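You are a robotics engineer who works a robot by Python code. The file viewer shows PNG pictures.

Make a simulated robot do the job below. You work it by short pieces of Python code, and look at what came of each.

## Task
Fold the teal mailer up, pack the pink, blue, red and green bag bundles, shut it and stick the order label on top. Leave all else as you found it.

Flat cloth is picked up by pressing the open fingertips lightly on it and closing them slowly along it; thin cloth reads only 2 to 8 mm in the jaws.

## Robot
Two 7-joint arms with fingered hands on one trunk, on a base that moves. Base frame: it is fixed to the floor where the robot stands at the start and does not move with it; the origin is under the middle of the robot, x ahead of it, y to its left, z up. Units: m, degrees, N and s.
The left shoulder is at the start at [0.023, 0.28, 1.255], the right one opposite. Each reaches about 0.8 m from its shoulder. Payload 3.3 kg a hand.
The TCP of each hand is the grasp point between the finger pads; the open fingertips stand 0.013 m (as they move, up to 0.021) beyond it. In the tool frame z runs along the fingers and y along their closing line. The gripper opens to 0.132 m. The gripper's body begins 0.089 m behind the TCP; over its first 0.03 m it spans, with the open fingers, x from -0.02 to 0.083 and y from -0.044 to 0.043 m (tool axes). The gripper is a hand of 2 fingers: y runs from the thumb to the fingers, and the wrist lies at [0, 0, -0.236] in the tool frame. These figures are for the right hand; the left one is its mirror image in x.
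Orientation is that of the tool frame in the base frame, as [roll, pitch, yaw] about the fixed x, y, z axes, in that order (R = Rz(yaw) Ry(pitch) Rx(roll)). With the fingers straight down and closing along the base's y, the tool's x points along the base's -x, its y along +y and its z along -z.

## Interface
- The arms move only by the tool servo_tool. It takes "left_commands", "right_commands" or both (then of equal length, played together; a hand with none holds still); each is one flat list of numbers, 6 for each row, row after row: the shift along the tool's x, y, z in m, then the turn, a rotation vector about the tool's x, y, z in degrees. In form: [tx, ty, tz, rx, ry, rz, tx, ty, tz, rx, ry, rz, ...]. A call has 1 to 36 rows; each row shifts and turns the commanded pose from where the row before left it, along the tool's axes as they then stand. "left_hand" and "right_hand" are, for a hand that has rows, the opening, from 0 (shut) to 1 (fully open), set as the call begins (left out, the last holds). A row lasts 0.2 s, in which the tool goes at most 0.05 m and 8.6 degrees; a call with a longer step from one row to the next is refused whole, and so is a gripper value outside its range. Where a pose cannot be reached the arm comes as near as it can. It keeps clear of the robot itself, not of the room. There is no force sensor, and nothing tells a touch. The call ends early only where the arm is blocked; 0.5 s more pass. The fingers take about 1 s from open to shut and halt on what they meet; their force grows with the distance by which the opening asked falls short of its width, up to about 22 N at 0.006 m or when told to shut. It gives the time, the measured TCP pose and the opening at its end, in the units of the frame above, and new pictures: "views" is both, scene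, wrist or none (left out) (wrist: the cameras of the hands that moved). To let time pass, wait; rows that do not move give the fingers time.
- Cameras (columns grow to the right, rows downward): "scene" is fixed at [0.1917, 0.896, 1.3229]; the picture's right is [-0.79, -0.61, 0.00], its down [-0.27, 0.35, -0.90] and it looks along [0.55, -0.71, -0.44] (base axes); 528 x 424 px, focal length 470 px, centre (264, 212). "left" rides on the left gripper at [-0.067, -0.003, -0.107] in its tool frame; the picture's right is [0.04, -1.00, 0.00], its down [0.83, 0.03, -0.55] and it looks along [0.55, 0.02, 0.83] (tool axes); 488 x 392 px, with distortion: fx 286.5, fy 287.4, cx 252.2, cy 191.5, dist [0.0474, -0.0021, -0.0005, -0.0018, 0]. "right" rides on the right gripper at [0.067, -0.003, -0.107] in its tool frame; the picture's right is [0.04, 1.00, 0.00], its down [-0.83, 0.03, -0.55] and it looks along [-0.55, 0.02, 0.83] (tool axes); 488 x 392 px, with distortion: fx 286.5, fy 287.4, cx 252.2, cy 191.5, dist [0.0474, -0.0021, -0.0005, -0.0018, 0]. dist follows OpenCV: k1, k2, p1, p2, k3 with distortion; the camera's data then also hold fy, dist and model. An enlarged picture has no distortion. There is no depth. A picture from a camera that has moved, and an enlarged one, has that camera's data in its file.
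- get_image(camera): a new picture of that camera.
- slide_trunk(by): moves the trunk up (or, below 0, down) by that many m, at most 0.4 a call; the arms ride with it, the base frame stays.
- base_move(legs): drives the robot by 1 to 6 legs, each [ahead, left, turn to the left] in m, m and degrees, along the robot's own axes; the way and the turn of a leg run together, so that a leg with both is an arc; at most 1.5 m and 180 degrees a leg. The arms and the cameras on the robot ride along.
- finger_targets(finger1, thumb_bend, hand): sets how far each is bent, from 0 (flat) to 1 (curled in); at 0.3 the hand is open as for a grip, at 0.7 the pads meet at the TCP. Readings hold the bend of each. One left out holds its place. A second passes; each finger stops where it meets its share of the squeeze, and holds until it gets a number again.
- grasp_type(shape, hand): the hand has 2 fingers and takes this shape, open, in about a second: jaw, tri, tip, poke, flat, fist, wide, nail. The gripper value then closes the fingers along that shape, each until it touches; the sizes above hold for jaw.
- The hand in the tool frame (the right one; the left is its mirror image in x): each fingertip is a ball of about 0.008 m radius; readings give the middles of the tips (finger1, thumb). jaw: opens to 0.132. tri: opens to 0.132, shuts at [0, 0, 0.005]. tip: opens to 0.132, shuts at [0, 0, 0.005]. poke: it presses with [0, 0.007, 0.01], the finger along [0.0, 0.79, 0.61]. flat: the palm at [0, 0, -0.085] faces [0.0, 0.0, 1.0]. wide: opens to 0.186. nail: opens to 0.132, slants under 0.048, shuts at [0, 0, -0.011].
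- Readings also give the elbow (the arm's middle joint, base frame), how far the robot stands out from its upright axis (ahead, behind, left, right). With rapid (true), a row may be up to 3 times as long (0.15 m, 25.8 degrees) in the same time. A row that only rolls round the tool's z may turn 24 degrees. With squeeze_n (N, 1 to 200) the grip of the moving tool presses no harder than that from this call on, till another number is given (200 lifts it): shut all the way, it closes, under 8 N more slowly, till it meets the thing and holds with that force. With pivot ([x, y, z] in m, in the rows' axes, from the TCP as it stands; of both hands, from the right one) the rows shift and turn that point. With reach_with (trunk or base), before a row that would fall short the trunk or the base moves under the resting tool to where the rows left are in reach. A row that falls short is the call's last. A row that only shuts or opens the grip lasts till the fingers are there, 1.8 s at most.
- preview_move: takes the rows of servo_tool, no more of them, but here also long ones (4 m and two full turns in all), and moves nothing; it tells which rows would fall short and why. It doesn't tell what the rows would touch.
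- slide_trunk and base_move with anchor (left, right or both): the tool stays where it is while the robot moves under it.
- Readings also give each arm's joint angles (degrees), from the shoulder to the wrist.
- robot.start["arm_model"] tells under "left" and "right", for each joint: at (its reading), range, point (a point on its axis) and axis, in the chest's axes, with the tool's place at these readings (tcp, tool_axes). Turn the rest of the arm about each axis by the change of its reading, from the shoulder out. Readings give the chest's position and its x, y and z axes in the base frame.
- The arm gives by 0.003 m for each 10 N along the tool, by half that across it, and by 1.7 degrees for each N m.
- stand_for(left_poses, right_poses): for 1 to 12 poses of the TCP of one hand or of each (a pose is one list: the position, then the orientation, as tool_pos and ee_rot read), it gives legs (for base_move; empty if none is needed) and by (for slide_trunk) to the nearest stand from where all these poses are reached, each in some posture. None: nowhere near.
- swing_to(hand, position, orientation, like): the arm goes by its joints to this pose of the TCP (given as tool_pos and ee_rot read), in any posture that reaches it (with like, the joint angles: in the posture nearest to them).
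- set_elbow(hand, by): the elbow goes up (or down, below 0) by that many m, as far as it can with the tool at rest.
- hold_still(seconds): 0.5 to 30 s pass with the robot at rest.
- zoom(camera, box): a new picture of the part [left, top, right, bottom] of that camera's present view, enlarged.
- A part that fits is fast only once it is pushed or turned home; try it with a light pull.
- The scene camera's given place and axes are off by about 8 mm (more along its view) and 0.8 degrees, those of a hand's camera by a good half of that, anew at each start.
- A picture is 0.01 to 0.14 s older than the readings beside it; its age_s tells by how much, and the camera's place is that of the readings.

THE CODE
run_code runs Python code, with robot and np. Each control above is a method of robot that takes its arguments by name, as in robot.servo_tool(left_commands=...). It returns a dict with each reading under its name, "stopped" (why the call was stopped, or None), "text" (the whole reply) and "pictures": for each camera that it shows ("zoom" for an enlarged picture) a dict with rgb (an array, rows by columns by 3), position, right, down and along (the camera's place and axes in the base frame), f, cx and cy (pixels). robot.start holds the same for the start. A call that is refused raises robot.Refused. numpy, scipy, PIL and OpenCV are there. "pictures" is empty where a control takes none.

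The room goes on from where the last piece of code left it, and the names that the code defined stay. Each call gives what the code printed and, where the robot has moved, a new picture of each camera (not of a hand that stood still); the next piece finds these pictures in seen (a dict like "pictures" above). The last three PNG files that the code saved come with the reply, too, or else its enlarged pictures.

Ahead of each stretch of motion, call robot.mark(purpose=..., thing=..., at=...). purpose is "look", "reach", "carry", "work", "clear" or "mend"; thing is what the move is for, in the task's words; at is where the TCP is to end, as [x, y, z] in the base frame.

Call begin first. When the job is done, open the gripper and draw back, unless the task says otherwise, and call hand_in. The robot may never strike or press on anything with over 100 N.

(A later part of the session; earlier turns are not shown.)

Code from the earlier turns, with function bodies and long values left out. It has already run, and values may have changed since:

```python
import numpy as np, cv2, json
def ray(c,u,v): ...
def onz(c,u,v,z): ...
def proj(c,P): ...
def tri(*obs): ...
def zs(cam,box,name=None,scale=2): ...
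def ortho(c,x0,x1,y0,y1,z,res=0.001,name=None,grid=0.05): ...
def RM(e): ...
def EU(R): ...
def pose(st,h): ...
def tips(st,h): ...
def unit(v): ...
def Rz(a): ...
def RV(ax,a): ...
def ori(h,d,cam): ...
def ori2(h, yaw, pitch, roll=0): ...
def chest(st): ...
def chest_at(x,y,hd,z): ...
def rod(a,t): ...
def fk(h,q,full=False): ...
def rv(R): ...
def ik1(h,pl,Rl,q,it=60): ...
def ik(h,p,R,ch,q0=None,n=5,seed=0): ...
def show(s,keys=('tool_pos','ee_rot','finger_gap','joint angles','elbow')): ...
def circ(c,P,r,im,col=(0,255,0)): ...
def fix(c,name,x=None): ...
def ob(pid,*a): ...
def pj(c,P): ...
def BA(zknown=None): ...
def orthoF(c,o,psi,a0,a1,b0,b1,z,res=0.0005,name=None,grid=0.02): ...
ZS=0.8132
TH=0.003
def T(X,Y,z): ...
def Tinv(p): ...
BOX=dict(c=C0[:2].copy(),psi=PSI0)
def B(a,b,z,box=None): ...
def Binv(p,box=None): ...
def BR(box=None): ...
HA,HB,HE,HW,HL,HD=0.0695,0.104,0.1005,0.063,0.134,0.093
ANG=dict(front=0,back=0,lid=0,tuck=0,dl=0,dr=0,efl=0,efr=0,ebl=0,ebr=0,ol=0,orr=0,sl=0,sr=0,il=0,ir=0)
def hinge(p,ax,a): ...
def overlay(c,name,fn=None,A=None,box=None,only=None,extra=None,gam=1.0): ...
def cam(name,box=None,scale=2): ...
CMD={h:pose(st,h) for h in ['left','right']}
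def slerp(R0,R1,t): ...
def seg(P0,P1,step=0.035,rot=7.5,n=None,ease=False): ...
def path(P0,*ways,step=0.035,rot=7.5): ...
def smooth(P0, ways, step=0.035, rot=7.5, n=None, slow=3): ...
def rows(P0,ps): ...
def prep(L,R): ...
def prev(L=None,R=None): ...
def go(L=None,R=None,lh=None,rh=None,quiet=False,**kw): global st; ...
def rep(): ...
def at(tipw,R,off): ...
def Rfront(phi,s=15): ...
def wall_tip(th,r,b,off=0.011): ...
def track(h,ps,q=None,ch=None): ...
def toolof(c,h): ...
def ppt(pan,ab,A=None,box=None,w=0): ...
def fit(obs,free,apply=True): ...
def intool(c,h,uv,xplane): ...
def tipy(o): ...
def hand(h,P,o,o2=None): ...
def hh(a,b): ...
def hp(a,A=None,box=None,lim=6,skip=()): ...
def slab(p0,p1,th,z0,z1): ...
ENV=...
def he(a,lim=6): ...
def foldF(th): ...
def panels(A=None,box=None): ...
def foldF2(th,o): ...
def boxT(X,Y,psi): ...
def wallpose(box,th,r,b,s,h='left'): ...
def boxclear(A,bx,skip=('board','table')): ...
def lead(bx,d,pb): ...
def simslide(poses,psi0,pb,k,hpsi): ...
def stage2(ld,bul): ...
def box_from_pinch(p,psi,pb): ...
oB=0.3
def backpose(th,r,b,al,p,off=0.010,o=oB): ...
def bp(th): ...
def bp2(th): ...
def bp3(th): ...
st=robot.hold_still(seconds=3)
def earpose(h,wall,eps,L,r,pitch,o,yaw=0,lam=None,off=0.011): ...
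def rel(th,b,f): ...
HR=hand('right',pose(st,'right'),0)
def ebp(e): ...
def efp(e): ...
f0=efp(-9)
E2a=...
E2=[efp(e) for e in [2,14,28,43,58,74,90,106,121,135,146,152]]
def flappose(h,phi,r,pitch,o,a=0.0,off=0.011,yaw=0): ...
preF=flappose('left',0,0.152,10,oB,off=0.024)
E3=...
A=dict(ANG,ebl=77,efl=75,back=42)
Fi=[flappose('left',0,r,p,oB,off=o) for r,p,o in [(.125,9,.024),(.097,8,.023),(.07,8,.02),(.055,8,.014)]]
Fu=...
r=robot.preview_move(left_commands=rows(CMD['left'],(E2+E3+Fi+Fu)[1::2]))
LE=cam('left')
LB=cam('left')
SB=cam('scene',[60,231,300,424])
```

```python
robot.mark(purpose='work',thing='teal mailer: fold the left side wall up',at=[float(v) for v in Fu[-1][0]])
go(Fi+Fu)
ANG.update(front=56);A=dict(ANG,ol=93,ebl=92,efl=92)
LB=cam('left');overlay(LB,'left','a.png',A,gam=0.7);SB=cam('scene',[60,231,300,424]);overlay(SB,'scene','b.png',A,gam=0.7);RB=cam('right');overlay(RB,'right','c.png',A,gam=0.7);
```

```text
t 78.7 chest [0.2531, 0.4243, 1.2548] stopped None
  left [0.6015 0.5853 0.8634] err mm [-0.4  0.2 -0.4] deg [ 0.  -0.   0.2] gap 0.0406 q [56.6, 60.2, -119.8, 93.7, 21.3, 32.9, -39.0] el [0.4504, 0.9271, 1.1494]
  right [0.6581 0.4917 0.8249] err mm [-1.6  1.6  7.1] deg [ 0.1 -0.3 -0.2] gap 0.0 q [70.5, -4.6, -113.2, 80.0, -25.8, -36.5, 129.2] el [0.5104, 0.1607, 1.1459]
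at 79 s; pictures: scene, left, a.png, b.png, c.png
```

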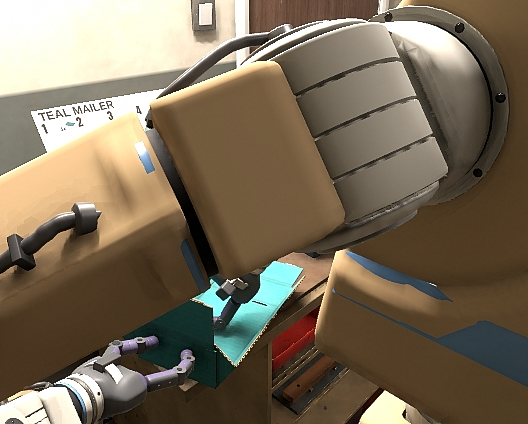

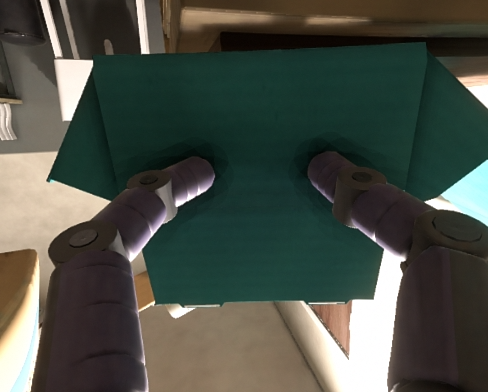

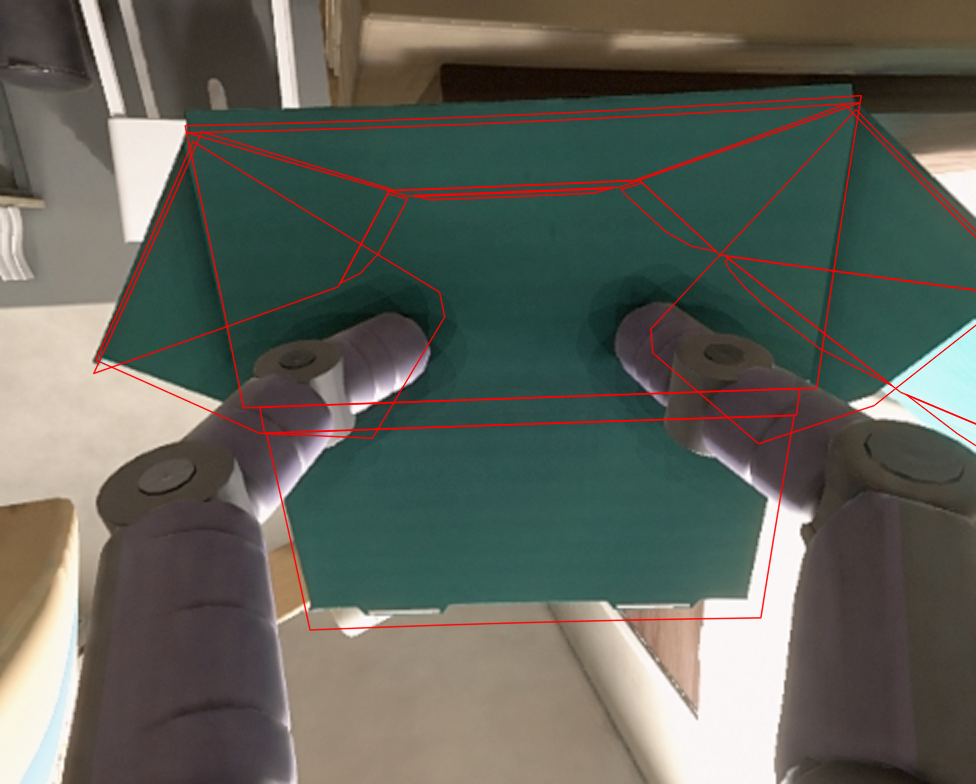

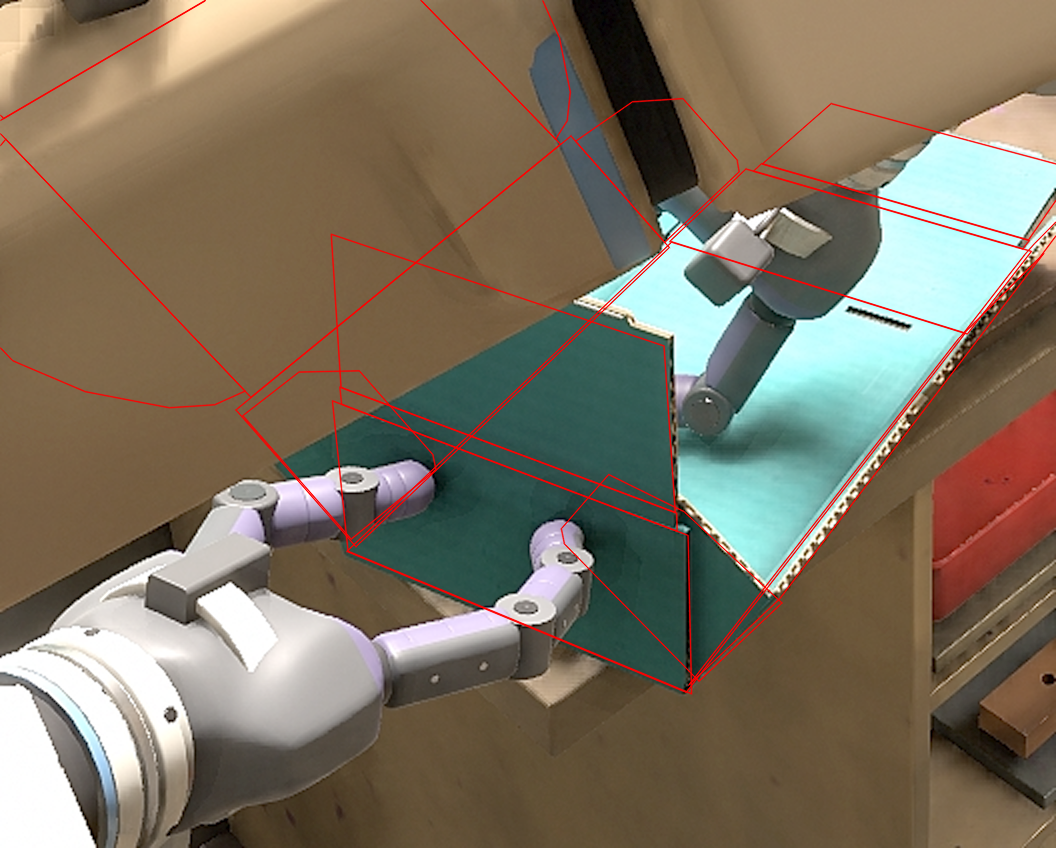

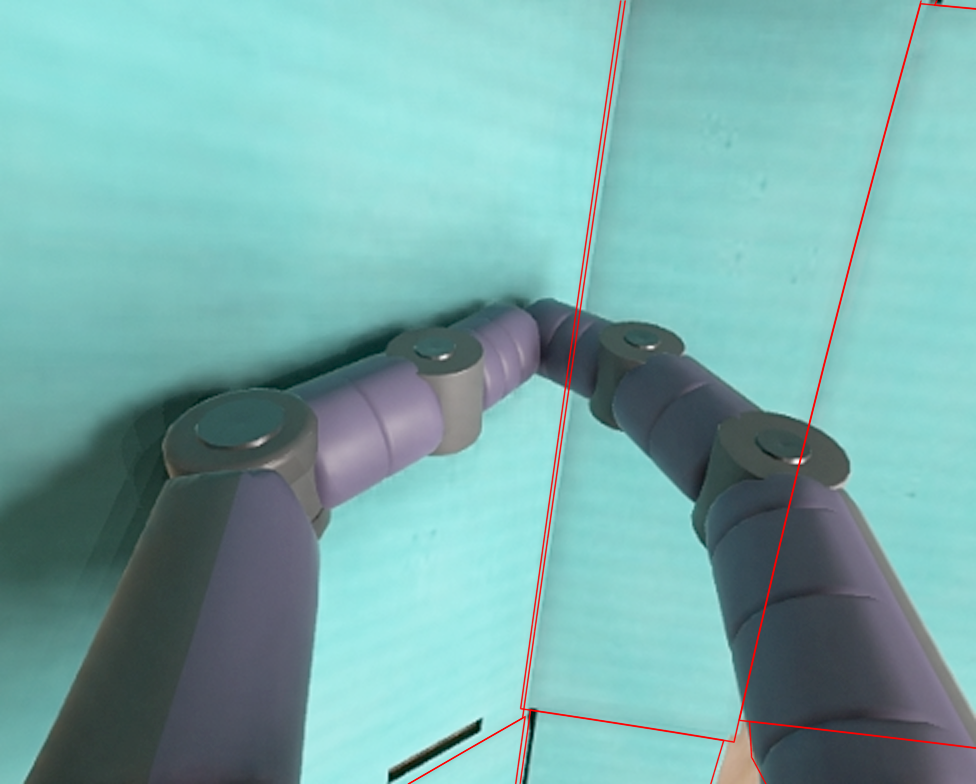

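```python
def com(A,box=None):
    m=0;c=np.zeros(3)
    for k,(M,P,Q) in panels(A,box).items():
        mo=cv2.moments((Q*1000).astype(np.float32));ar=abs(mo['m00']);cc=np.array([mo['m10'],mo['m01']])/mo['m00']/1000
        m+=ar;c+=ar*(M@[*cc,0,1])[:3]
    return Binv(c/m,box),m/1e6
for bk in [35,42,50,90]: print(bk,com(dict(ANG,back=bk,ol=45,orr=40,efr=70,ebr=70)))
A=dict(ANG,ol=45,ebl=77,efl=74)
HR=hand('right',pose(st,'right'),0)
for a0,b0,pit,yw,rl,o in [(0.02,0.04,72,0,180,0),(0.02,0.0,75,0,180,0),(0.02,0.0,75,0,180,0.3),(0.01,0.01,70,20,180,0.3),(0.01,0.01,80,0,180,0.3),(0.01,0.04,70,0,180,0.3),(0.01,0.03,65,0,180,0.3)]:
    R=ori2('left',BOX['psi']-90+yw,pit,rl);P=at(B(a0,b0,0.008),R,[0,0,0.005]);a=hand('left',P,o)
    print(a0,b0,pit,yw,o,ik('left',*P,chest(st),q0=st['left_joint angles'],n=1)[:2],hp(a,A,lim=15,skip=('base',)),hh(a,HR))
```

```text
35 (array([ 0.061 , -0.0006,  0.0424]), 0.1487755)
42 (array([ 0.0572, -0.0006,  0.0472]), 0.1487755)
50 (array([ 0.0522, -0.0006,  0.052 ]), 0.1487755)
90 (array([ 0.02  , -0.0006,  0.0636]), 0.1487755)
0.02 0.04 72 0 0 (28, array([  74,   30, -100,   97,  -56,  -13,  -12])) [] (11, 'palm', 'cam')
0.02 0.0 75 0 0 (27, array([  78,   18, -103,   89,  -57,  -10,   -7])) [] (-17, 'th l1', 'f1 l1')
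0.02 0.0 75 0 0.3 (27, array([  78,   18, -103,   89,  -57,  -10,   -7])) [('back', 'th tip', 14)] (-14, 'f1 l2', 'th l1')
0.01 0.01 70 20 0.3 (29, array([ 72,  25, -99, 101, -55, -26,  13])) [('efl', 'cam', 10)] (-22, 'palm', 'cam')
0.01 0.01 80 0 0.3 (24, array([  81,   15, -108,   89,  -60,   -9,   -1])) [] (-16, 'th l2', 'f1 l2')
0.01 0.04 70 0 0.3 (29, array([ 72,  32, -98, 100, -55, -15, -13])) [] (6, 'palm', 'cam')
0.01 0.03 65 0 0.3 (33, array([ 67,  35, -93, 100, -51, -16, -18])) [('il', 'cam', 12)] (2, 'th tip', 'th tip')
at 79 s; pictures: none, as the robot has not moved
```

```python
def HP(h,a,b,z,pit,yw=0,rl=180,box=None,off=(0,0,0.005)):
    s=1 if h=='left' else -1;bx=box or BOX
    return at(B(a,b,z,bx),ori2(h,bx['psi']-s*90+yw,pit,rl),off)
LA1=[flappose('left',f,r,p,oB) for f,r,p in [(86,.051,18),(74,.056,18),(62,.066,19),(51,.082,20),(43,.103,22)]]
LA2=smooth(LA1[-1],[HP('left',0,0.222,0.09,28),HP('left',0.003,0.212,0.128,38),HP('left',0.01,0.10,0.125,58),HP('left',0.015,0.02,0.06,73),HP('left',0.015,0.008,0.008-0.0025,75)],step=0.035,slow=4)
Rfoot=HP('right',-0.027,-0.083,0.014,58)
pr,Rr=CMD['right']
RA2=smooth(CMD['right'],[(pr+[0,-0.003,0.03],Rr),(B(0.0,-0.06,0.07),slerp(Rr,Rfoot[1],0.45)),(Rfoot[0]+BR()@[0.008,-0.01,0.035],Rfoot[1]),Rfoot],n=len(LA2),slow=2)
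A=dict(ANG,ol=45,ebl=77,efl=74)
print(len(LA2))
for P,Q in zip(LA2,RA2):
    a=hand('left',P,oB);b=hand('right',Q,oB);print(hh(a,b)[0],hp(a,A,lim=5),hp(b,A,lim=5),he(b))
r=robot.preview_move(left_commands=rows(CMD['left'],LA1+LA2),right_commands=rows(CMD['right'],[CMD['right']]*len(LA1)+RA2));print(r['text'])
```

```text
13
174 [] [] []
206 [] [] []
200 [] [] []
179 [] [] []
158 [] [] []
134 [] [] []
111 [] [] []
92 [] [] []
78 [] [] []
80 [] [] []
89 [] [] []
87 [('base', 'f1 tip', 4)] [] []
76 [('base', 'f1 tip', -2)] [] []
every row is in reach
left fingertips at the last pose, as now bent (base frame): [[0.609, 0.478, 0.818], [0.667, 0.489, 0.818]]
right fingertips at the last pose, as now bent (base frame): [[0.605, 0.386, 0.828], [0.613, 0.385, 0.833]]
at 79 s; pictures: scene
```

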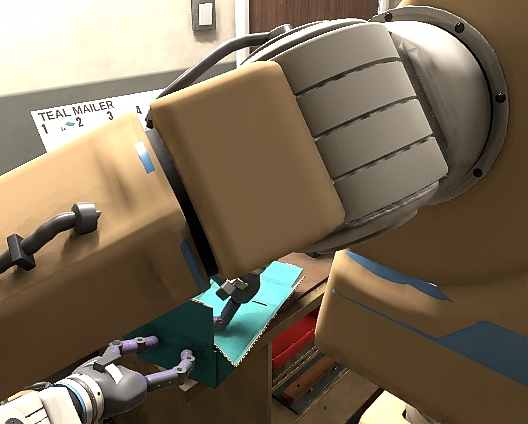

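```python
robot.mark(purpose='reach',thing='teal mailer: pin the base with the left hand',at=[float(v) for v in LA2[-1][0]])
go(LA1+LA2[:2],[CMD['right']]*4+[(pr+[0,0,0.006],Rr),(pr+[0,0,0.016],Rr),(pr+[0,-0.002,0.03],Rr)],quiet=True)
RA2=smooth(CMD['right'],[(B(0.0,-0.06,0.07),slerp(Rr,Rfoot[1],0.45)),(Rfoot[0]+BR()@[0.008,-0.01,0.035],Rfoot[1]),Rfoot],slow=2)
n=max(len(RA2),len(LA2)-2);print(len(RA2),len(LA2))
LA3=smooth(CMD['left'],[HP('left',0.01,0.10,0.125,58),HP('left',0.015,0.02,0.06,73),HP('left',0.015,0.008,0.008-0.0025,75)],n=n,slow=4)
print([(hp(hand('left',P,oB),A,lim=5),hh(hand('left',P,oB),hand('right',Q,oB))[0]) for P,Q in zip(LA3,RA2)])
go(LA3,RA2,rh=oB)
print(st['left_fingertips'],st['right_fingertips'],[Binv(t) for t in tips(st,'left')],[Binv(t) for t in tips(st,'right')])
ANG.update(A)
LB=cam('left');overlay(LB,'left','a.png',gam=0.7);SB=cam('scene',[60,231,300,424]);overlay(SB,'scene','b.png',gam=0.7);RB=cam('right');overlay(RB,'right','c.png',gam=0.7);
```

```text
24 13
[([], 156), ([], 159), ([], 164), ([], 162), ([], 154), ([], 147), ([], 141), ([], 135), ([], 127), ([], 119), ([], 111), ([], 103), ([], 96), ([], 89), ([], 84), ([], 79), ([], 77), ([], 76), ([], 79), ([], 83), ([], 88), ([('base', 'f1 tip', 5)], 92), ([('base', 'f1 tip', 0)], 81), ([('base', 'f1 tip', -2)], 76)]
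t 85.9 chest [0.253, 0.4212, 1.2546] stopped None
  left [0.6372 0.484  0.8276] err mm [ 0.8 -0.3  4.1] deg [-0.1 -0.2  0. ] gap 0.0412 q [85.9, 17.8, -115.9, 94.9, -47.8, -7.6, 0.9] el [0.5852, 0.7359, 1.2198]
  right [0.6107 0.3842 0.8323] err mm [-2.2  1.   0.9] deg [0.3 0.1 0.1] gap 0.0399 q [86.0, 8.4, -125.4, 79.9, -25.5, 18.0, -28.3] el [0.5287, 0.0955, 1.2161]
[[0.0001, 0.0287, 0.0047], [0.0005, -0.0282, 0.0039]] [[-0.0008, 0.0277, 0.0049], [0.0007, -0.0279, 0.0033]] [array([-0.0129,  0.0075,  0.0098]), array([0.044 , 0.0074, 0.0109])] [array([-0.0567, -0.081 ,  0.0154]), array([-0.0011, -0.083 ,  0.0159])]
at 86 s; pictures: scene, right, left, a.png, b.png, c.png
```

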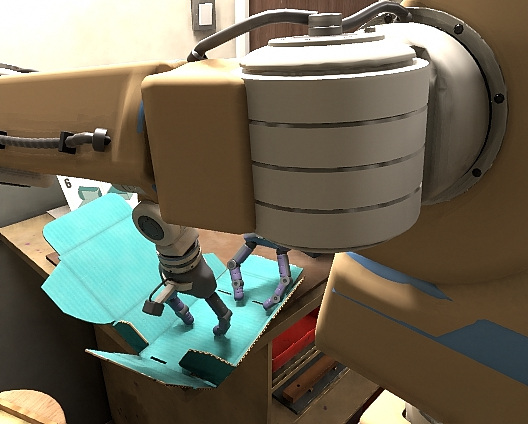

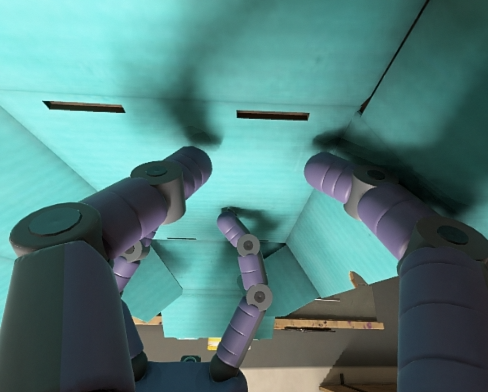

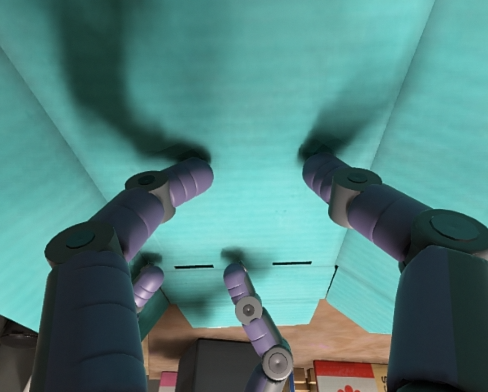

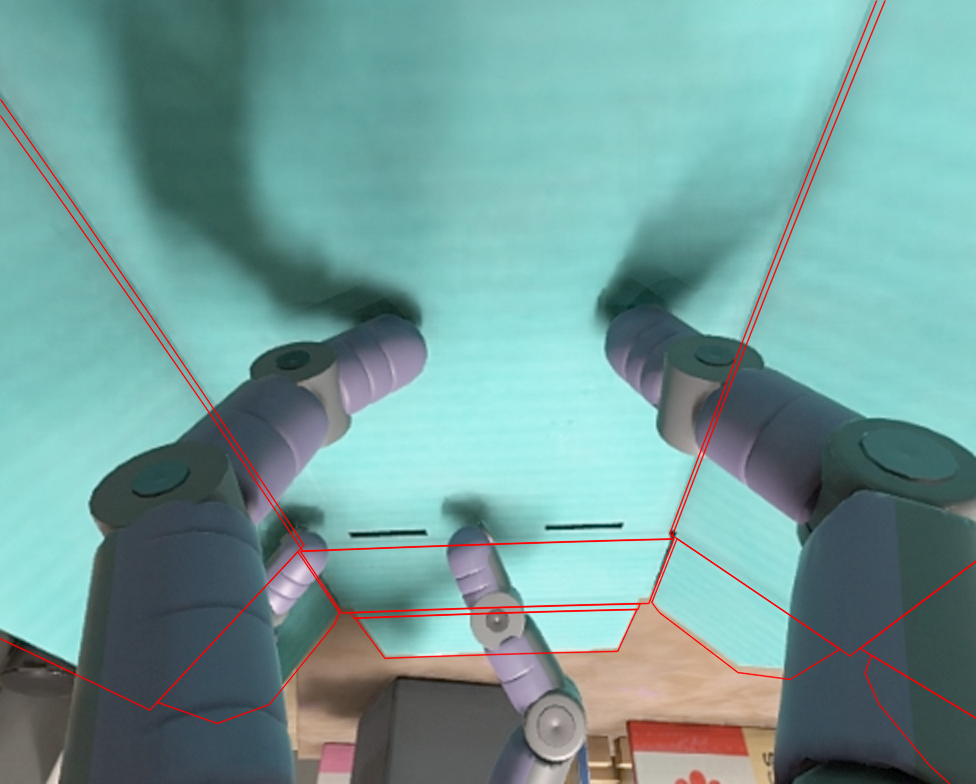

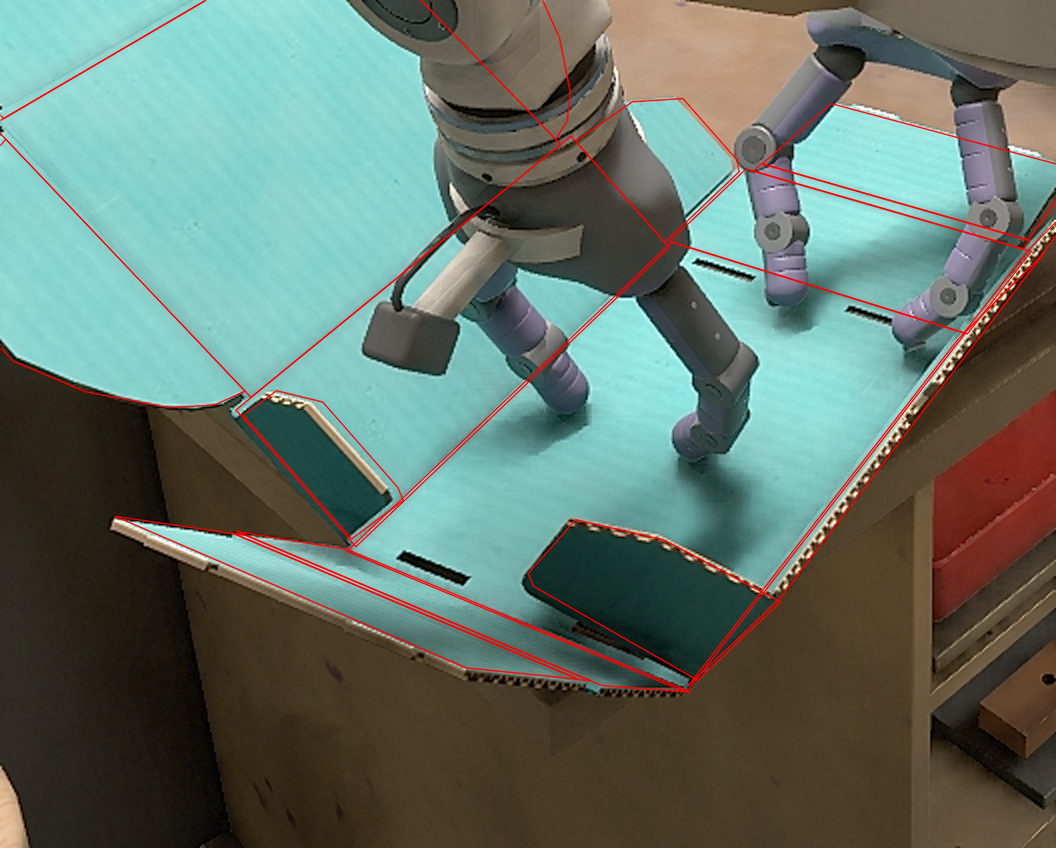

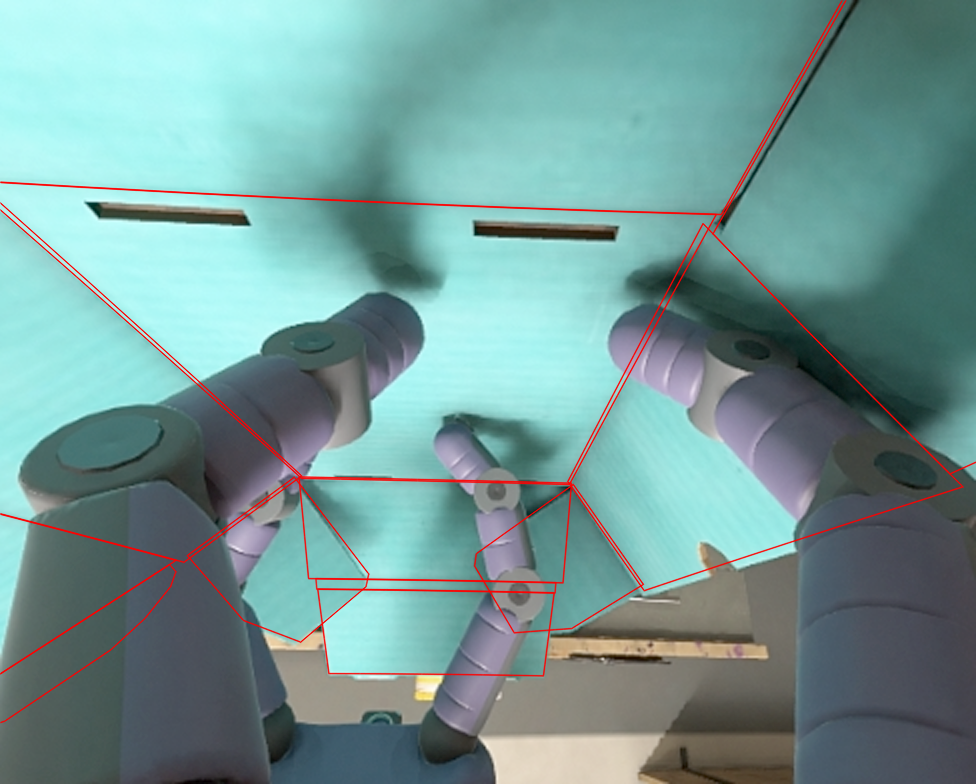

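```python
ANG.update(ebl=74,efl=73,ol=44)
piv=B(0.015,0.008,0)
def rotp(P,d,sh=(0,0,0)): return (piv+Rz(d)@(P[0]-piv)+np.array(sh),Rz(d)@P[1])
L0=(CMD['left'][0]+[0,0,0.0025],CMD['left'][1]);R0p=(CMD['right'][0]+BR()@np.array([-0.009,0,-0.001]),CMD['right'][1])
ds=[0,-2,-6,-10.5,-15,-19,-22,-23]
Lq=[rotp(L0,d) for d in ds];Rq=[rotp(R0p,d) for d in ds]
r=robot.preview_move(left_commands=rows(CMD['left'],Lq),right_commands=rows(CMD['right'],Rq));print(r['text'])
if 'every row' in r['text']:
    robot.mark(purpose='carry',thing='teal mailer: turn the right side wall over the table edge',at=[float(v) for v in Rq[-1][0]])
    go(Lq,Rq)
    BOX.update(c=(piv+Rz(-23)@(np.array([*BOX['c'],ZS])-piv))[:2],psi=BOX['psi']-23)
    LB=cam('left');overlay(LB,'left','a.png',gam=0.7);SB=cam('scene',[80,231,320,424]);overlay(SB,'scene','b.png',gam=0.7);RB=cam('right');overlay(RB,'right','c.png',gam=0.7);
```

```text
every row is in reach
left fingertips at the last pose, as now bent (base frame): [[0.609, 0.489, 0.821], [0.664, 0.477, 0.822]]
right fingertips at the last pose, as now bent (base frame): [[0.538, 0.412, 0.828], [0.593, 0.399, 0.829]]
t 88.0 chest [0.255, 0.4216, 1.2533] stopped None
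  left [0.6368 0.4811 0.8281] err mm [-0.1 -3.2  2.1] deg [-0.1  0.2  0. ] gap 0.0391 q [88.1, 15.2, -119.4, 88.3, -45.9, 4.2, -22.9] el [0.589, 0.7211, 1.2261]
  right [0.5666 0.4005 0.8339] err mm [-0.4 -1.8  3.5] deg [ 0.2 -0.2 -0. ] gap 0.0411 q [81.6, 13.8, -119.9, 102.9, -26.8, -15.3, -5.6] el [0.5164, 0.068, 1.1928]
at 88 s; pictures: scene, right, left, a.png, b.png, c.png
```

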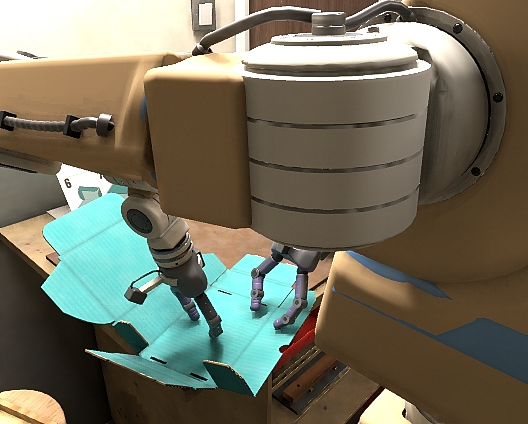

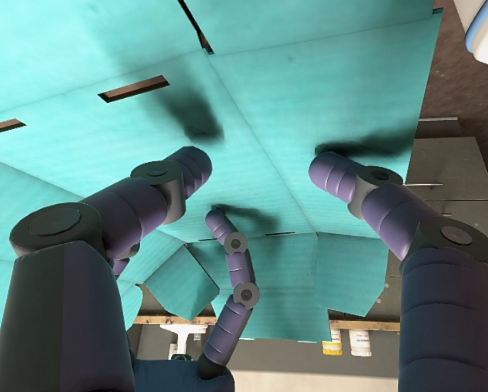

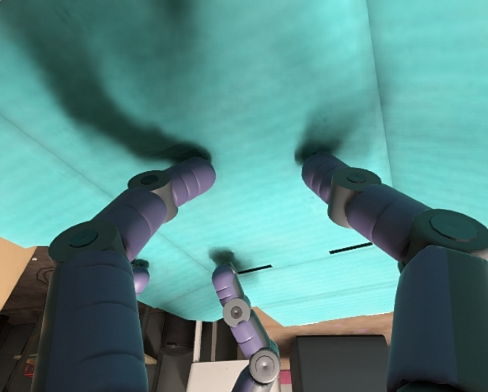

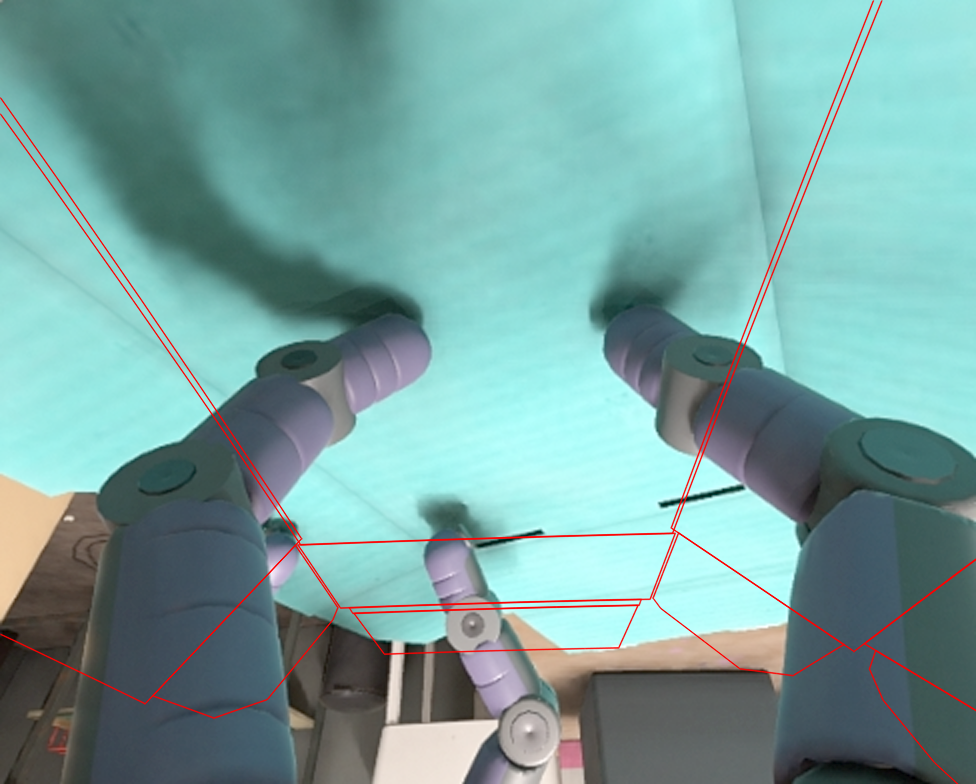

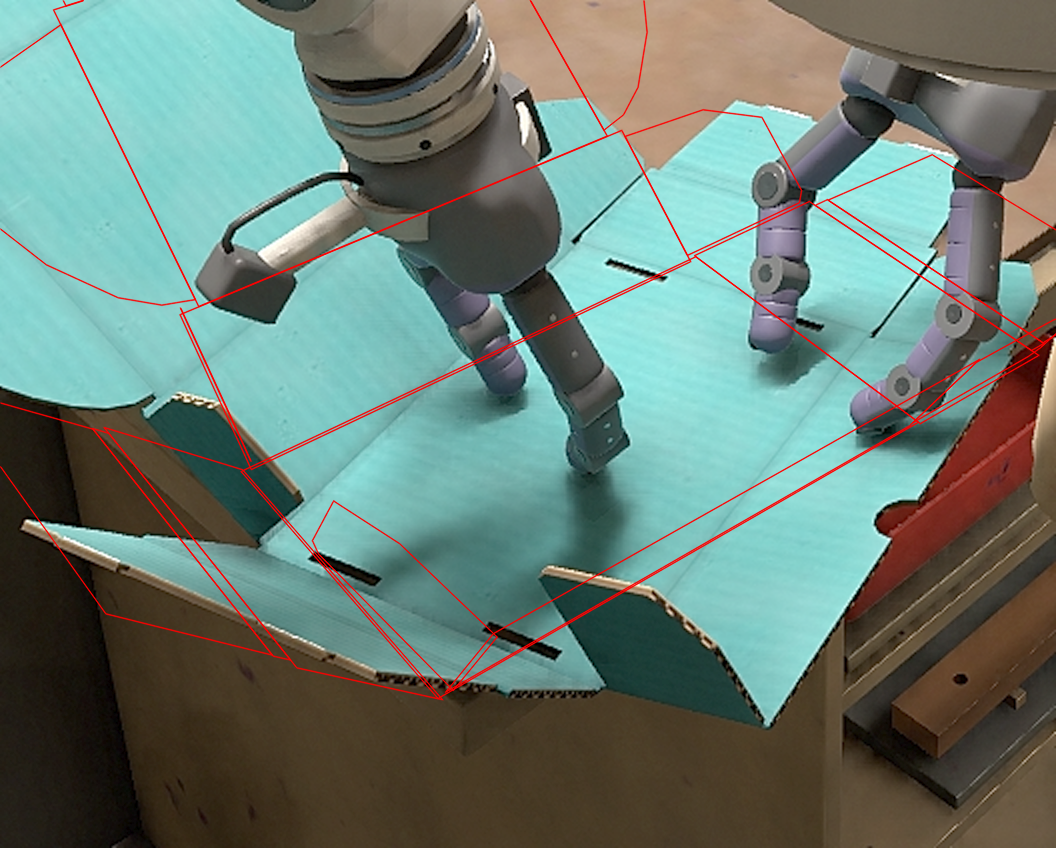

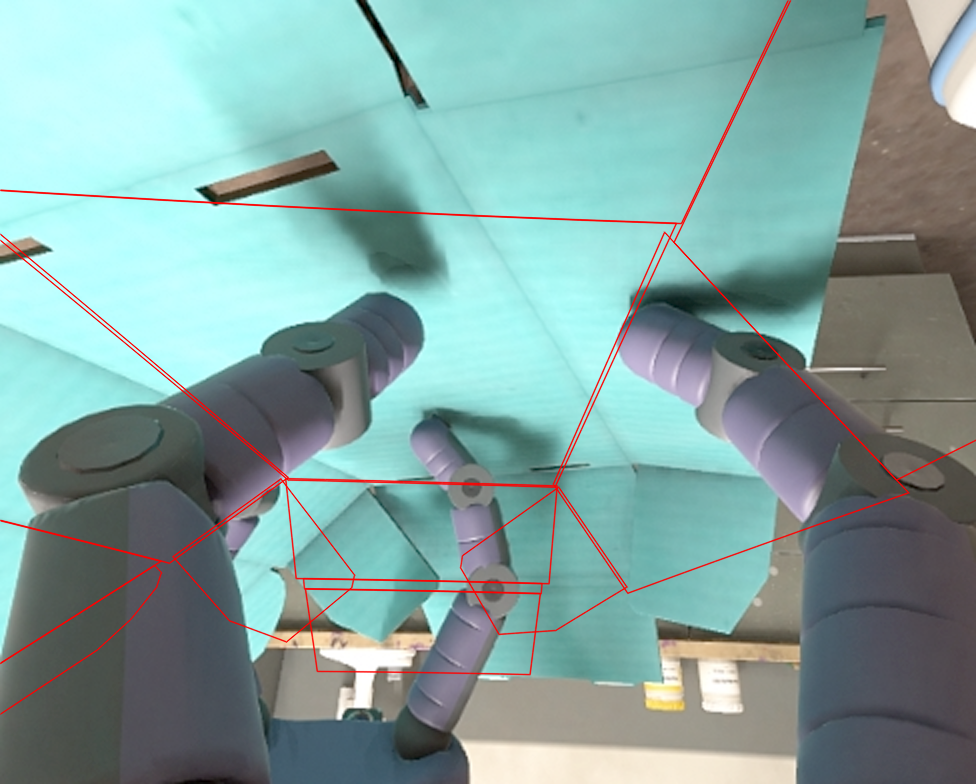

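```python
BOX.update(c=np.array([0.6234,0.4724]),psi=10.81)
p,R=CMD['right']
tg=(p+BR()@np.array([0.012,-0.004,0.058]),R)
robot.mark(purpose='mend',thing='teal mailer: let the front wall rise again',at=[float(v) for v in tg[0]])
go(None,smooth(CMD['right'],[(p+BR()@np.array([0.008,0,0.025]),R),tg],step=0.014,slow=1))
A=dict(ANG,front=45)
LB=cam('left');overlay(LB,'left','a.png',A,gam=0.7);SB=cam('scene',[80,231,320,424]);overlay(SB,'scene','b.png',A,gam=0.7);RB=cam('right');overlay(RB,'right','c.png',A,gam=0.7);
```

```text
t 90.3 chest [0.254, 0.4223, 1.2562] stopped None
  left [0.6372 0.4829 0.8285] err mm [ 0.3 -1.4  2.5] deg [ 0.1  0.3 -0.1] gap 0.04 q [87.7, 15.0, -119.6, 87.7, -45.7, 4.3, -23.3] el [0.589, 0.7236, 1.2255]
  right [0.5767 0.4014 0.8899] err mm [-2.8  0.8  1.5] deg [ 0.3 -0.1  0.2] gap 0.0399 q [89.4, 15.0, -116.4, 107.6, -32.0, -11.7, 1.1] el [0.5225, 0.0603, 1.2382]
at 90 s; pictures: scene, right, a.png, b.png, c.png
```

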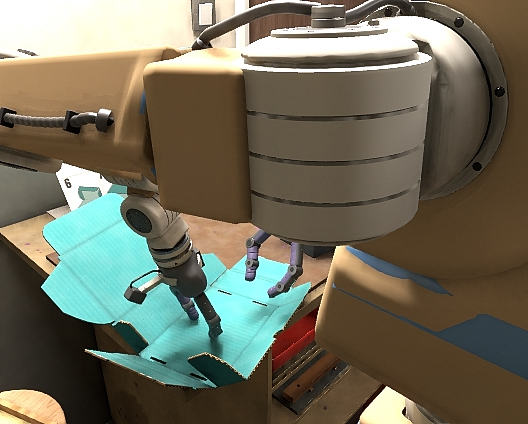

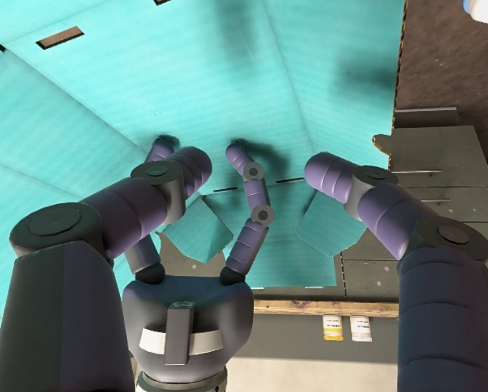

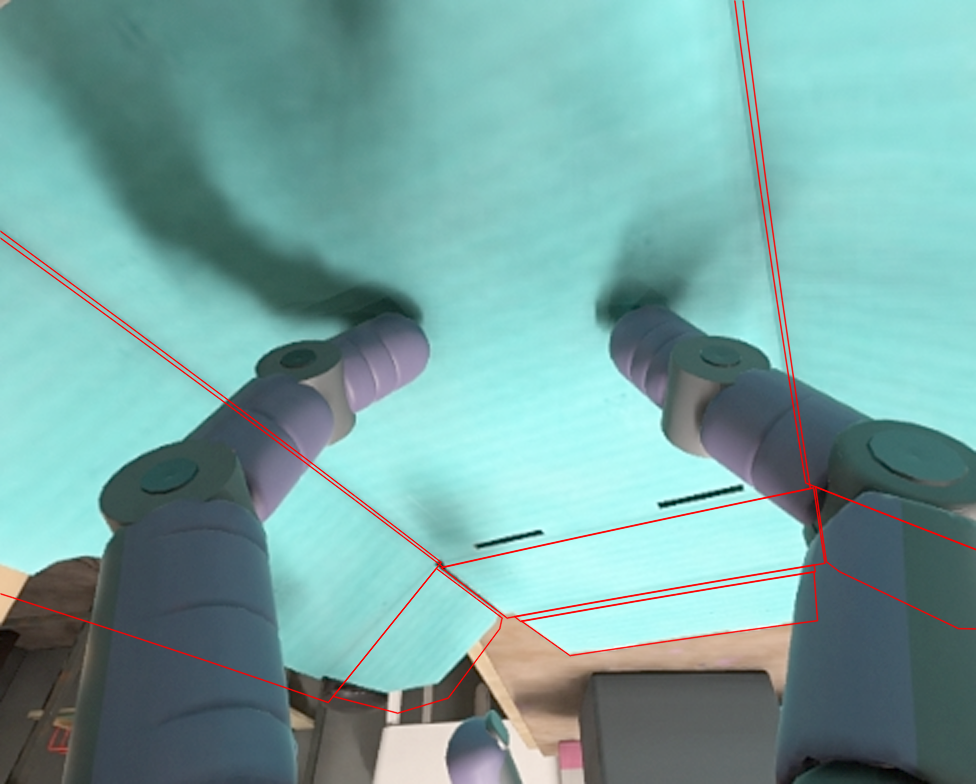

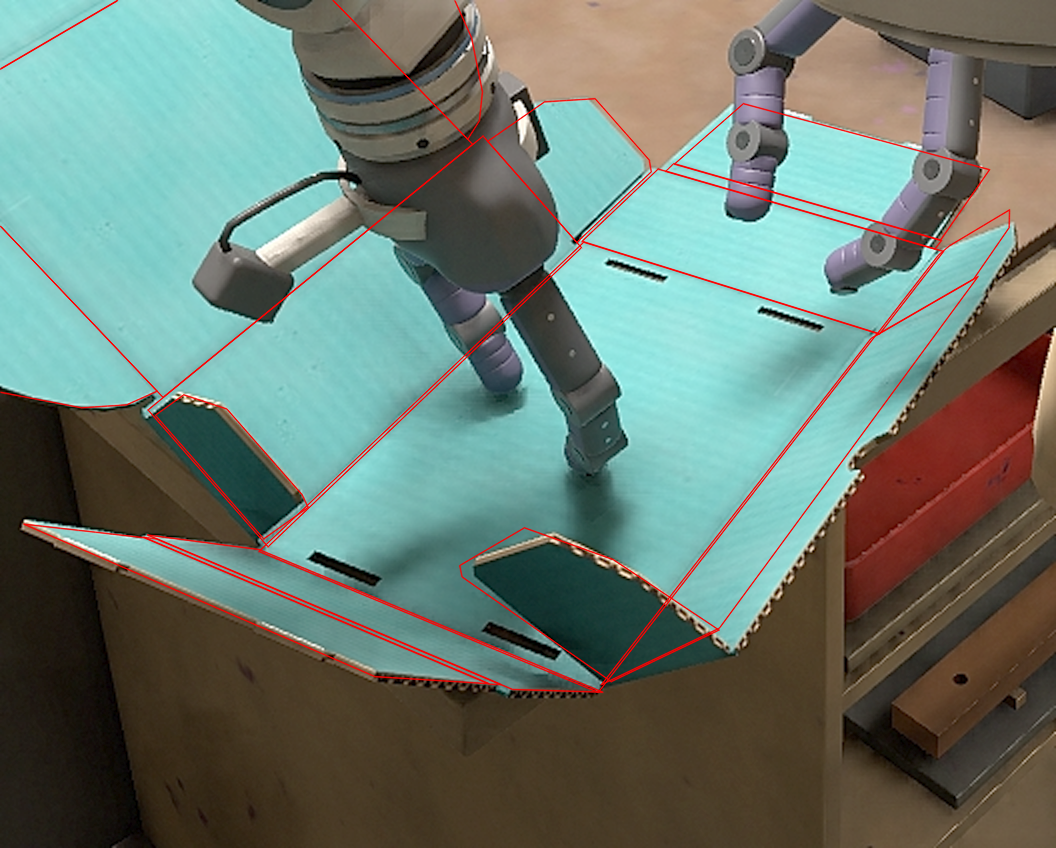

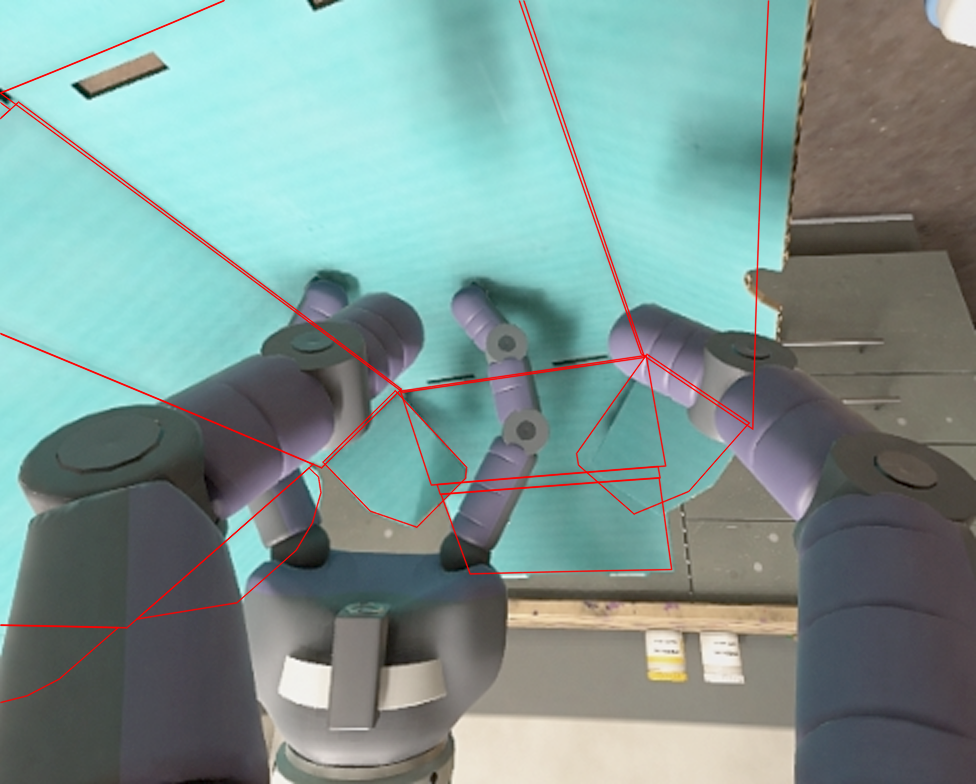

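```python
ANG['front']=37
fit([('scene',SB,(860,472),'front',(-.1325,.0115)),('scene',SB,(733,652),'front',(-.1325,.1015)),('scene',SB,(576,241),'base',(.071,-.1024)),('scene',SB,(607,262),'base',(.051,-.0975)),('scene',SB,(822,327),'base',(-.051,-.0975)),('scene',SB,(312,555),'base',(.051,.0975)),('scene',SB,(558,656),'base',(-.051,.0975)),('scene',SB,(587,98),'ebr',(.114,-.166)),('scene',SB,(152,397),'back',(.1335,.095)),
('right',RB,(786,252),'front',(-.1325,-.0115)),('left',LB,(741,486),'base',(.051,-.0955)),('left',LB,(476,545),'base',(-.051,-.0955))],['x','y','psi','front','back'])
ENV['label']=slab((.569,.132),(.681,.107),.077,.884,.888)
HL=hand('left',pose(st,'left'),oB)
for pit,yw,L_,r in [(42,0,.056,.036),(48,0,.056,.036),(48,-12,.058,.036),(42,-12,.058,.036)]:
    for e,LL in [(-10,0.078),(-8,L_),(0,L_),(20,.054),(60,.05)]:
        P=earpose('right','back',e,LL,r,pit,oB,yw);a=hand('right',P,oB)
        print(pit,yw,e,ik('right',*P,chest(st),q0=st['right_joint angles'],n=1)[0],hp(a,dict(ANG,ebr=max(e,0))),he(a,35))
```

```text
delta {'x': np.float64(1.7), 'y': np.float64(0.2), 'psi': np.float64(0.2), 'front': np.float64(-1.2), 'back': np.float64(-1.3)} res mm [ 0.9  0.5  0.5  0.5 -0.5  0.4  0.7 -0.7  1.1  0.2 -0.7  0.2 -0.1  0.2  1.2  0.3  0.4  1.4 -4.3  4.9  4.7  0.5  1.1  1.6]
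{'c': array([0.6251, 0.4726]), 'psi': np.float64(10.991870967184704)} [ 0.0421 -0.0844  0.    ] {'front': 35.8, 'back': 40.7, 'lid': -4.0, 'efl': 73.0, 'ebl': 74.0, 'ol': 44.0}
Traceback (most recent call last):
  File "code72", line 10, in <module>
    print(pit,yw,e,ik('right',*P,chest(st),q0=st['right_joint angles'],n=1)[0],hp(a,dict(ANG,ebr=max(e,0))),he(a,35))
                                                                               ~~^^^^^^^^^^^^^^^^^^^^^^^^^^
  File "code26", line 22, in hp
    for k,(M,_,P) in panels(A,box).items():
                     ~~~~~~^^^^^^^
  File "code28", line 6, in panels
    A=A or ANG;box=box or BOX;out=_pan(A,box)
                                  ~~~~^^^^^^^
  File "code16", line 22, in panels
    a1=HA+.0635;a2=a1+HL
                   ~~^~~
TypeError: unsupported operand type(s) for +: 'float' and 'tuple'
at 90 s; pictures: none, as the robot has not moved
```

```python
HL=0.134
for pit,yw,L_,r in [(42,0,.056,.036),(48,0,.056,.036),(48,-12,.058,.036),(42,-12,.058,.036)]:
    for e,LL in [(-10,0.078),(-8,L_),(0,L_),(20,.054),(60,.05)]:
        P=earpose('right','back',e,LL,r,pit,oB,yw);a=hand('right',P,oB)
        print(pit,yw,e,ik('right',*P,chest(st),q0=st['right_joint angles'],n=1)[0],hp(a,dict(ANG,ebr=max(e,0))),he(a,35))
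```

```text
42 0 -10 -67 [('or', 'f1 tip', 1), ('sr', 'f1 tip', -3), ('ir', 'f1 tip', -3)] [('board', 'f1 tip', 0), ('table', 'f1 tip', 10), ('printer', 'cam', 35), ('blue', 'wrist', 29)]
42 0 -8 -103 [('ebr', 'th l2', 3), ('or', 'f1 tip', 1)] [('board', 'f1 tip', 4), ('table', 'f1 tip', 14)]
42 0 0 -71 [('ebr', 'th l2', -4)] [('board', 'f1 tip', 10), ('table', 'f1 tip', 20), ('printer', 'cam', 35)]
42 0 20 -5 [('ebr', 'th l2', -1)] [('board', 'f1 tip', 24), ('table', 'f1 tip', 34), ('printer', 'cam', 27)]
42 0 60 26 [('ebr', 'th tip', 0)] []
48 0 -10 -47 [('or', 'f1 tip', 1), ('sr', 'f1 tip', -3), ('ir', 'f1 tip', -3)] [('board', 'f1 tip', 0), ('table', 'f1 tip', 10)]
48 0 -8 -262 [('ebr', 'th l2', 2), ('or', 'f1 tip', 1)] [('board', 'f1 tip', 4), ('table', 'f1 tip', 14)]
48 0 0 -18 [('ebr', 'th l2', -5)] [('board', 'f1 tip', 10), ('table', 'f1 tip', 20)]
48 0 20 15 [('ebr', 'th l2', -2)] [('board', 'f1 tip', 24), ('table', 'f1 tip', 34), ('printer', 'cam', 29)]
48 0 60 26 [('ebr', 'th tip', 0)] []
48 -12 -10 18 [('or', 'f1 tip', -3), ('sr', 'f1 tip', -2), ('ir', 'f1 l2', 3)] [('board', 'f1 tip', 0), ('table', 'f1 tip', 10), ('printer', 'cam', 16)]
48 -12 -8 23 [('ebr', 'th l2', 1), ('or', 'f1 tip', 1)] [('board', 'f1 tip', 4), ('table', 'f1 tip', 14), ('printer', 'cam', 30)]
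48 -12 0 25 [('ebr', 'th l2', -5)] [('board', 'f1 tip', 10), ('table', 'f1 tip', 20), ('printer', 'cam', 26)]
48 -12 20 31 [('ebr', 'th l2', -3)] [('board', 'f1 tip', 24), ('table', 'f1 tip', 34), ('printer', 'cam', 25)]
48 -12 60 35 [('ebr', 'th tip', 0)] []
42 -12 -10 1 [('or', 'f1 tip', -3), ('sr', 'f1 tip', -2), ('ir', 'f1 l2', 2)] [('board', 'f1 tip', 0), ('table', 'f1 tip', 10), ('printer', 'cam', 14), ('blue', 'wrist', 26)]
42 -12 -8 19 [('ebr', 'th l2', 2), ('or', 'f1 tip', 1)] [('board', 'f1 tip', 4), ('table', 'f1 tip', 14), ('printer', 'cam', 26)]
42 -12 0 24 [('ebr', 'th l2', -4)] [('board', 'f1 tip', 10), ('table', 'f1 tip', 20), ('printer', 'cam', 23)]
42 -12 20 31 [('ebr', 'th l2', -2)] [('board', 'f1 tip', 24), ('table', 'f1 tip', 34), ('printer', 'cam', 21)]
42 -12 60 38 [('ebr', 'th tip', 0)] [('printer', 'cam', 33)]
at 90 s; pictures: none, as the robot has not moved
```

```python
def earpose(h,wall,eps,L,r,pitch,o,yaw=0,lam=None,off=0.011,rl=180,psi=None):
    s=1 if h=='left' else -1;w=1 if wall=='back' else -1;t=np.radians(ANG[wall] if lam is None else lam)
    er=np.array([w*np.cos(t),0,np.sin(t)]);n=np.array([-w*np.sin(t),0,np.cos(t)]);bb=np.array([0,s,0]);e=np.radians(eps)
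    tip=np.array([w*HA,s*HE,-TH/2])+r*er+L*(bb*np.cos(e)+n*np.sin(e))+(off-TH/2)*(bb*np.sin(e)-n*np.cos(e))
    R=ori2(h,(BOX['psi'] if psi is None else psi)-s*90+yaw,pitch,rl);sg=1 if (R[:,1]@BR()[:,0])*w>0 else -1
    return at(B(*tip),R,[0,sg*tipy(o),0.005])
for pit,yw,rl in [(46,-14,200),(46,-14,160),(46,-8,205)]:
    for e,LL in [(-7,0.079),(-7,.056),(0,.055),(20,.054),(60,.05)]:
        P=earpose('right','back',e,LL,0.042,pit,oB,yw,rl=rl);a=hand('right',P,oB)
        print(pit,yw,rl,e,ik('right',*P,chest(st),q0=st['right_joint angles'],n=1)[0],hp(a,dict(ANG,ebr=max(e,0))),he(a,35))
```

```text
46 -14 200 -7 22 [] [('board', 'th tip', 7), ('table', 'th tip', 17), ('printer', 'cam', 17)]
46 -14 200 -7 24 [('ebr', 'th l2', 2)] [('board', 'th tip', 9), ('table', 'th tip', 19)]
46 -14 200 0 26 [('ebr', 'th l2', -4)] [('board', 'th tip', 14), ('table', 'th tip', 24)]
46 -14 200 20 32 [('ebr', 'th l2', -1)] [('board', 'th tip', 28), ('printer', 'cam', 32)]
46 -14 200 60 37 [('ebr', 'th tip', 0)] []
46 -14 160 -7 18 [('or', 'f1 tip', 3), ('sr', 'f1 tip', -4), ('ir', 'f1 tip', -8)] [('board', 'f1 tip', -7), ('table', 'f1 tip', 3), ('printer', 'cam', 30)]
46 -14 160 -7 22 [('ebr', 'th l2', 1), ('or', 'f1 tip', -8), ('sr', 'f1 l2', 0), ('ir', 'f1 l2', 4)] [('board', 'f1 tip', -5), ('table', 'f1 tip', 5)]
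46 -14 160 0 26 [('ebr', 'th l2', -5), ('or', 'f1 tip', -3), ('sr', 'f1 l2', 3)] [('board', 'f1 tip', 1), ('table', 'f1 tip', 11)]
46 -14 160 20 32 [('ebr', 'th l2', -3)] [('board', 'f1 tip', 15), ('table', 'f1 tip', 25), ('printer', 'cam', 27)]
46 -14 160 60 37 [('ebr', 'th tip', 0)] []
46 -8 205 -7 -12 [] [('board', 'th tip', 7), ('table', 'th tip', 17), ('printer', 'cam', 17)]
46 -8 205 -7 5 [('ebr', 'th l2', 3)] [('board', 'th tip', 9), ('table', 'th tip', 19)]
46 -8 205 0 19 [('ebr', 'th l2', -3)] [('board', 'th tip', 14), ('table', 'th tip', 24), ('printer', 'cam', 35)]
46 -8 205 20 25 [('ebr', 'th l2', 0)] [('board', 'th tip', 28), ('printer', 'cam', 32)]
46 -8 205 60 33 [('ebr', 'th tip', 0)] []
at 90 s; pictures: none, as the robot has not moved
```

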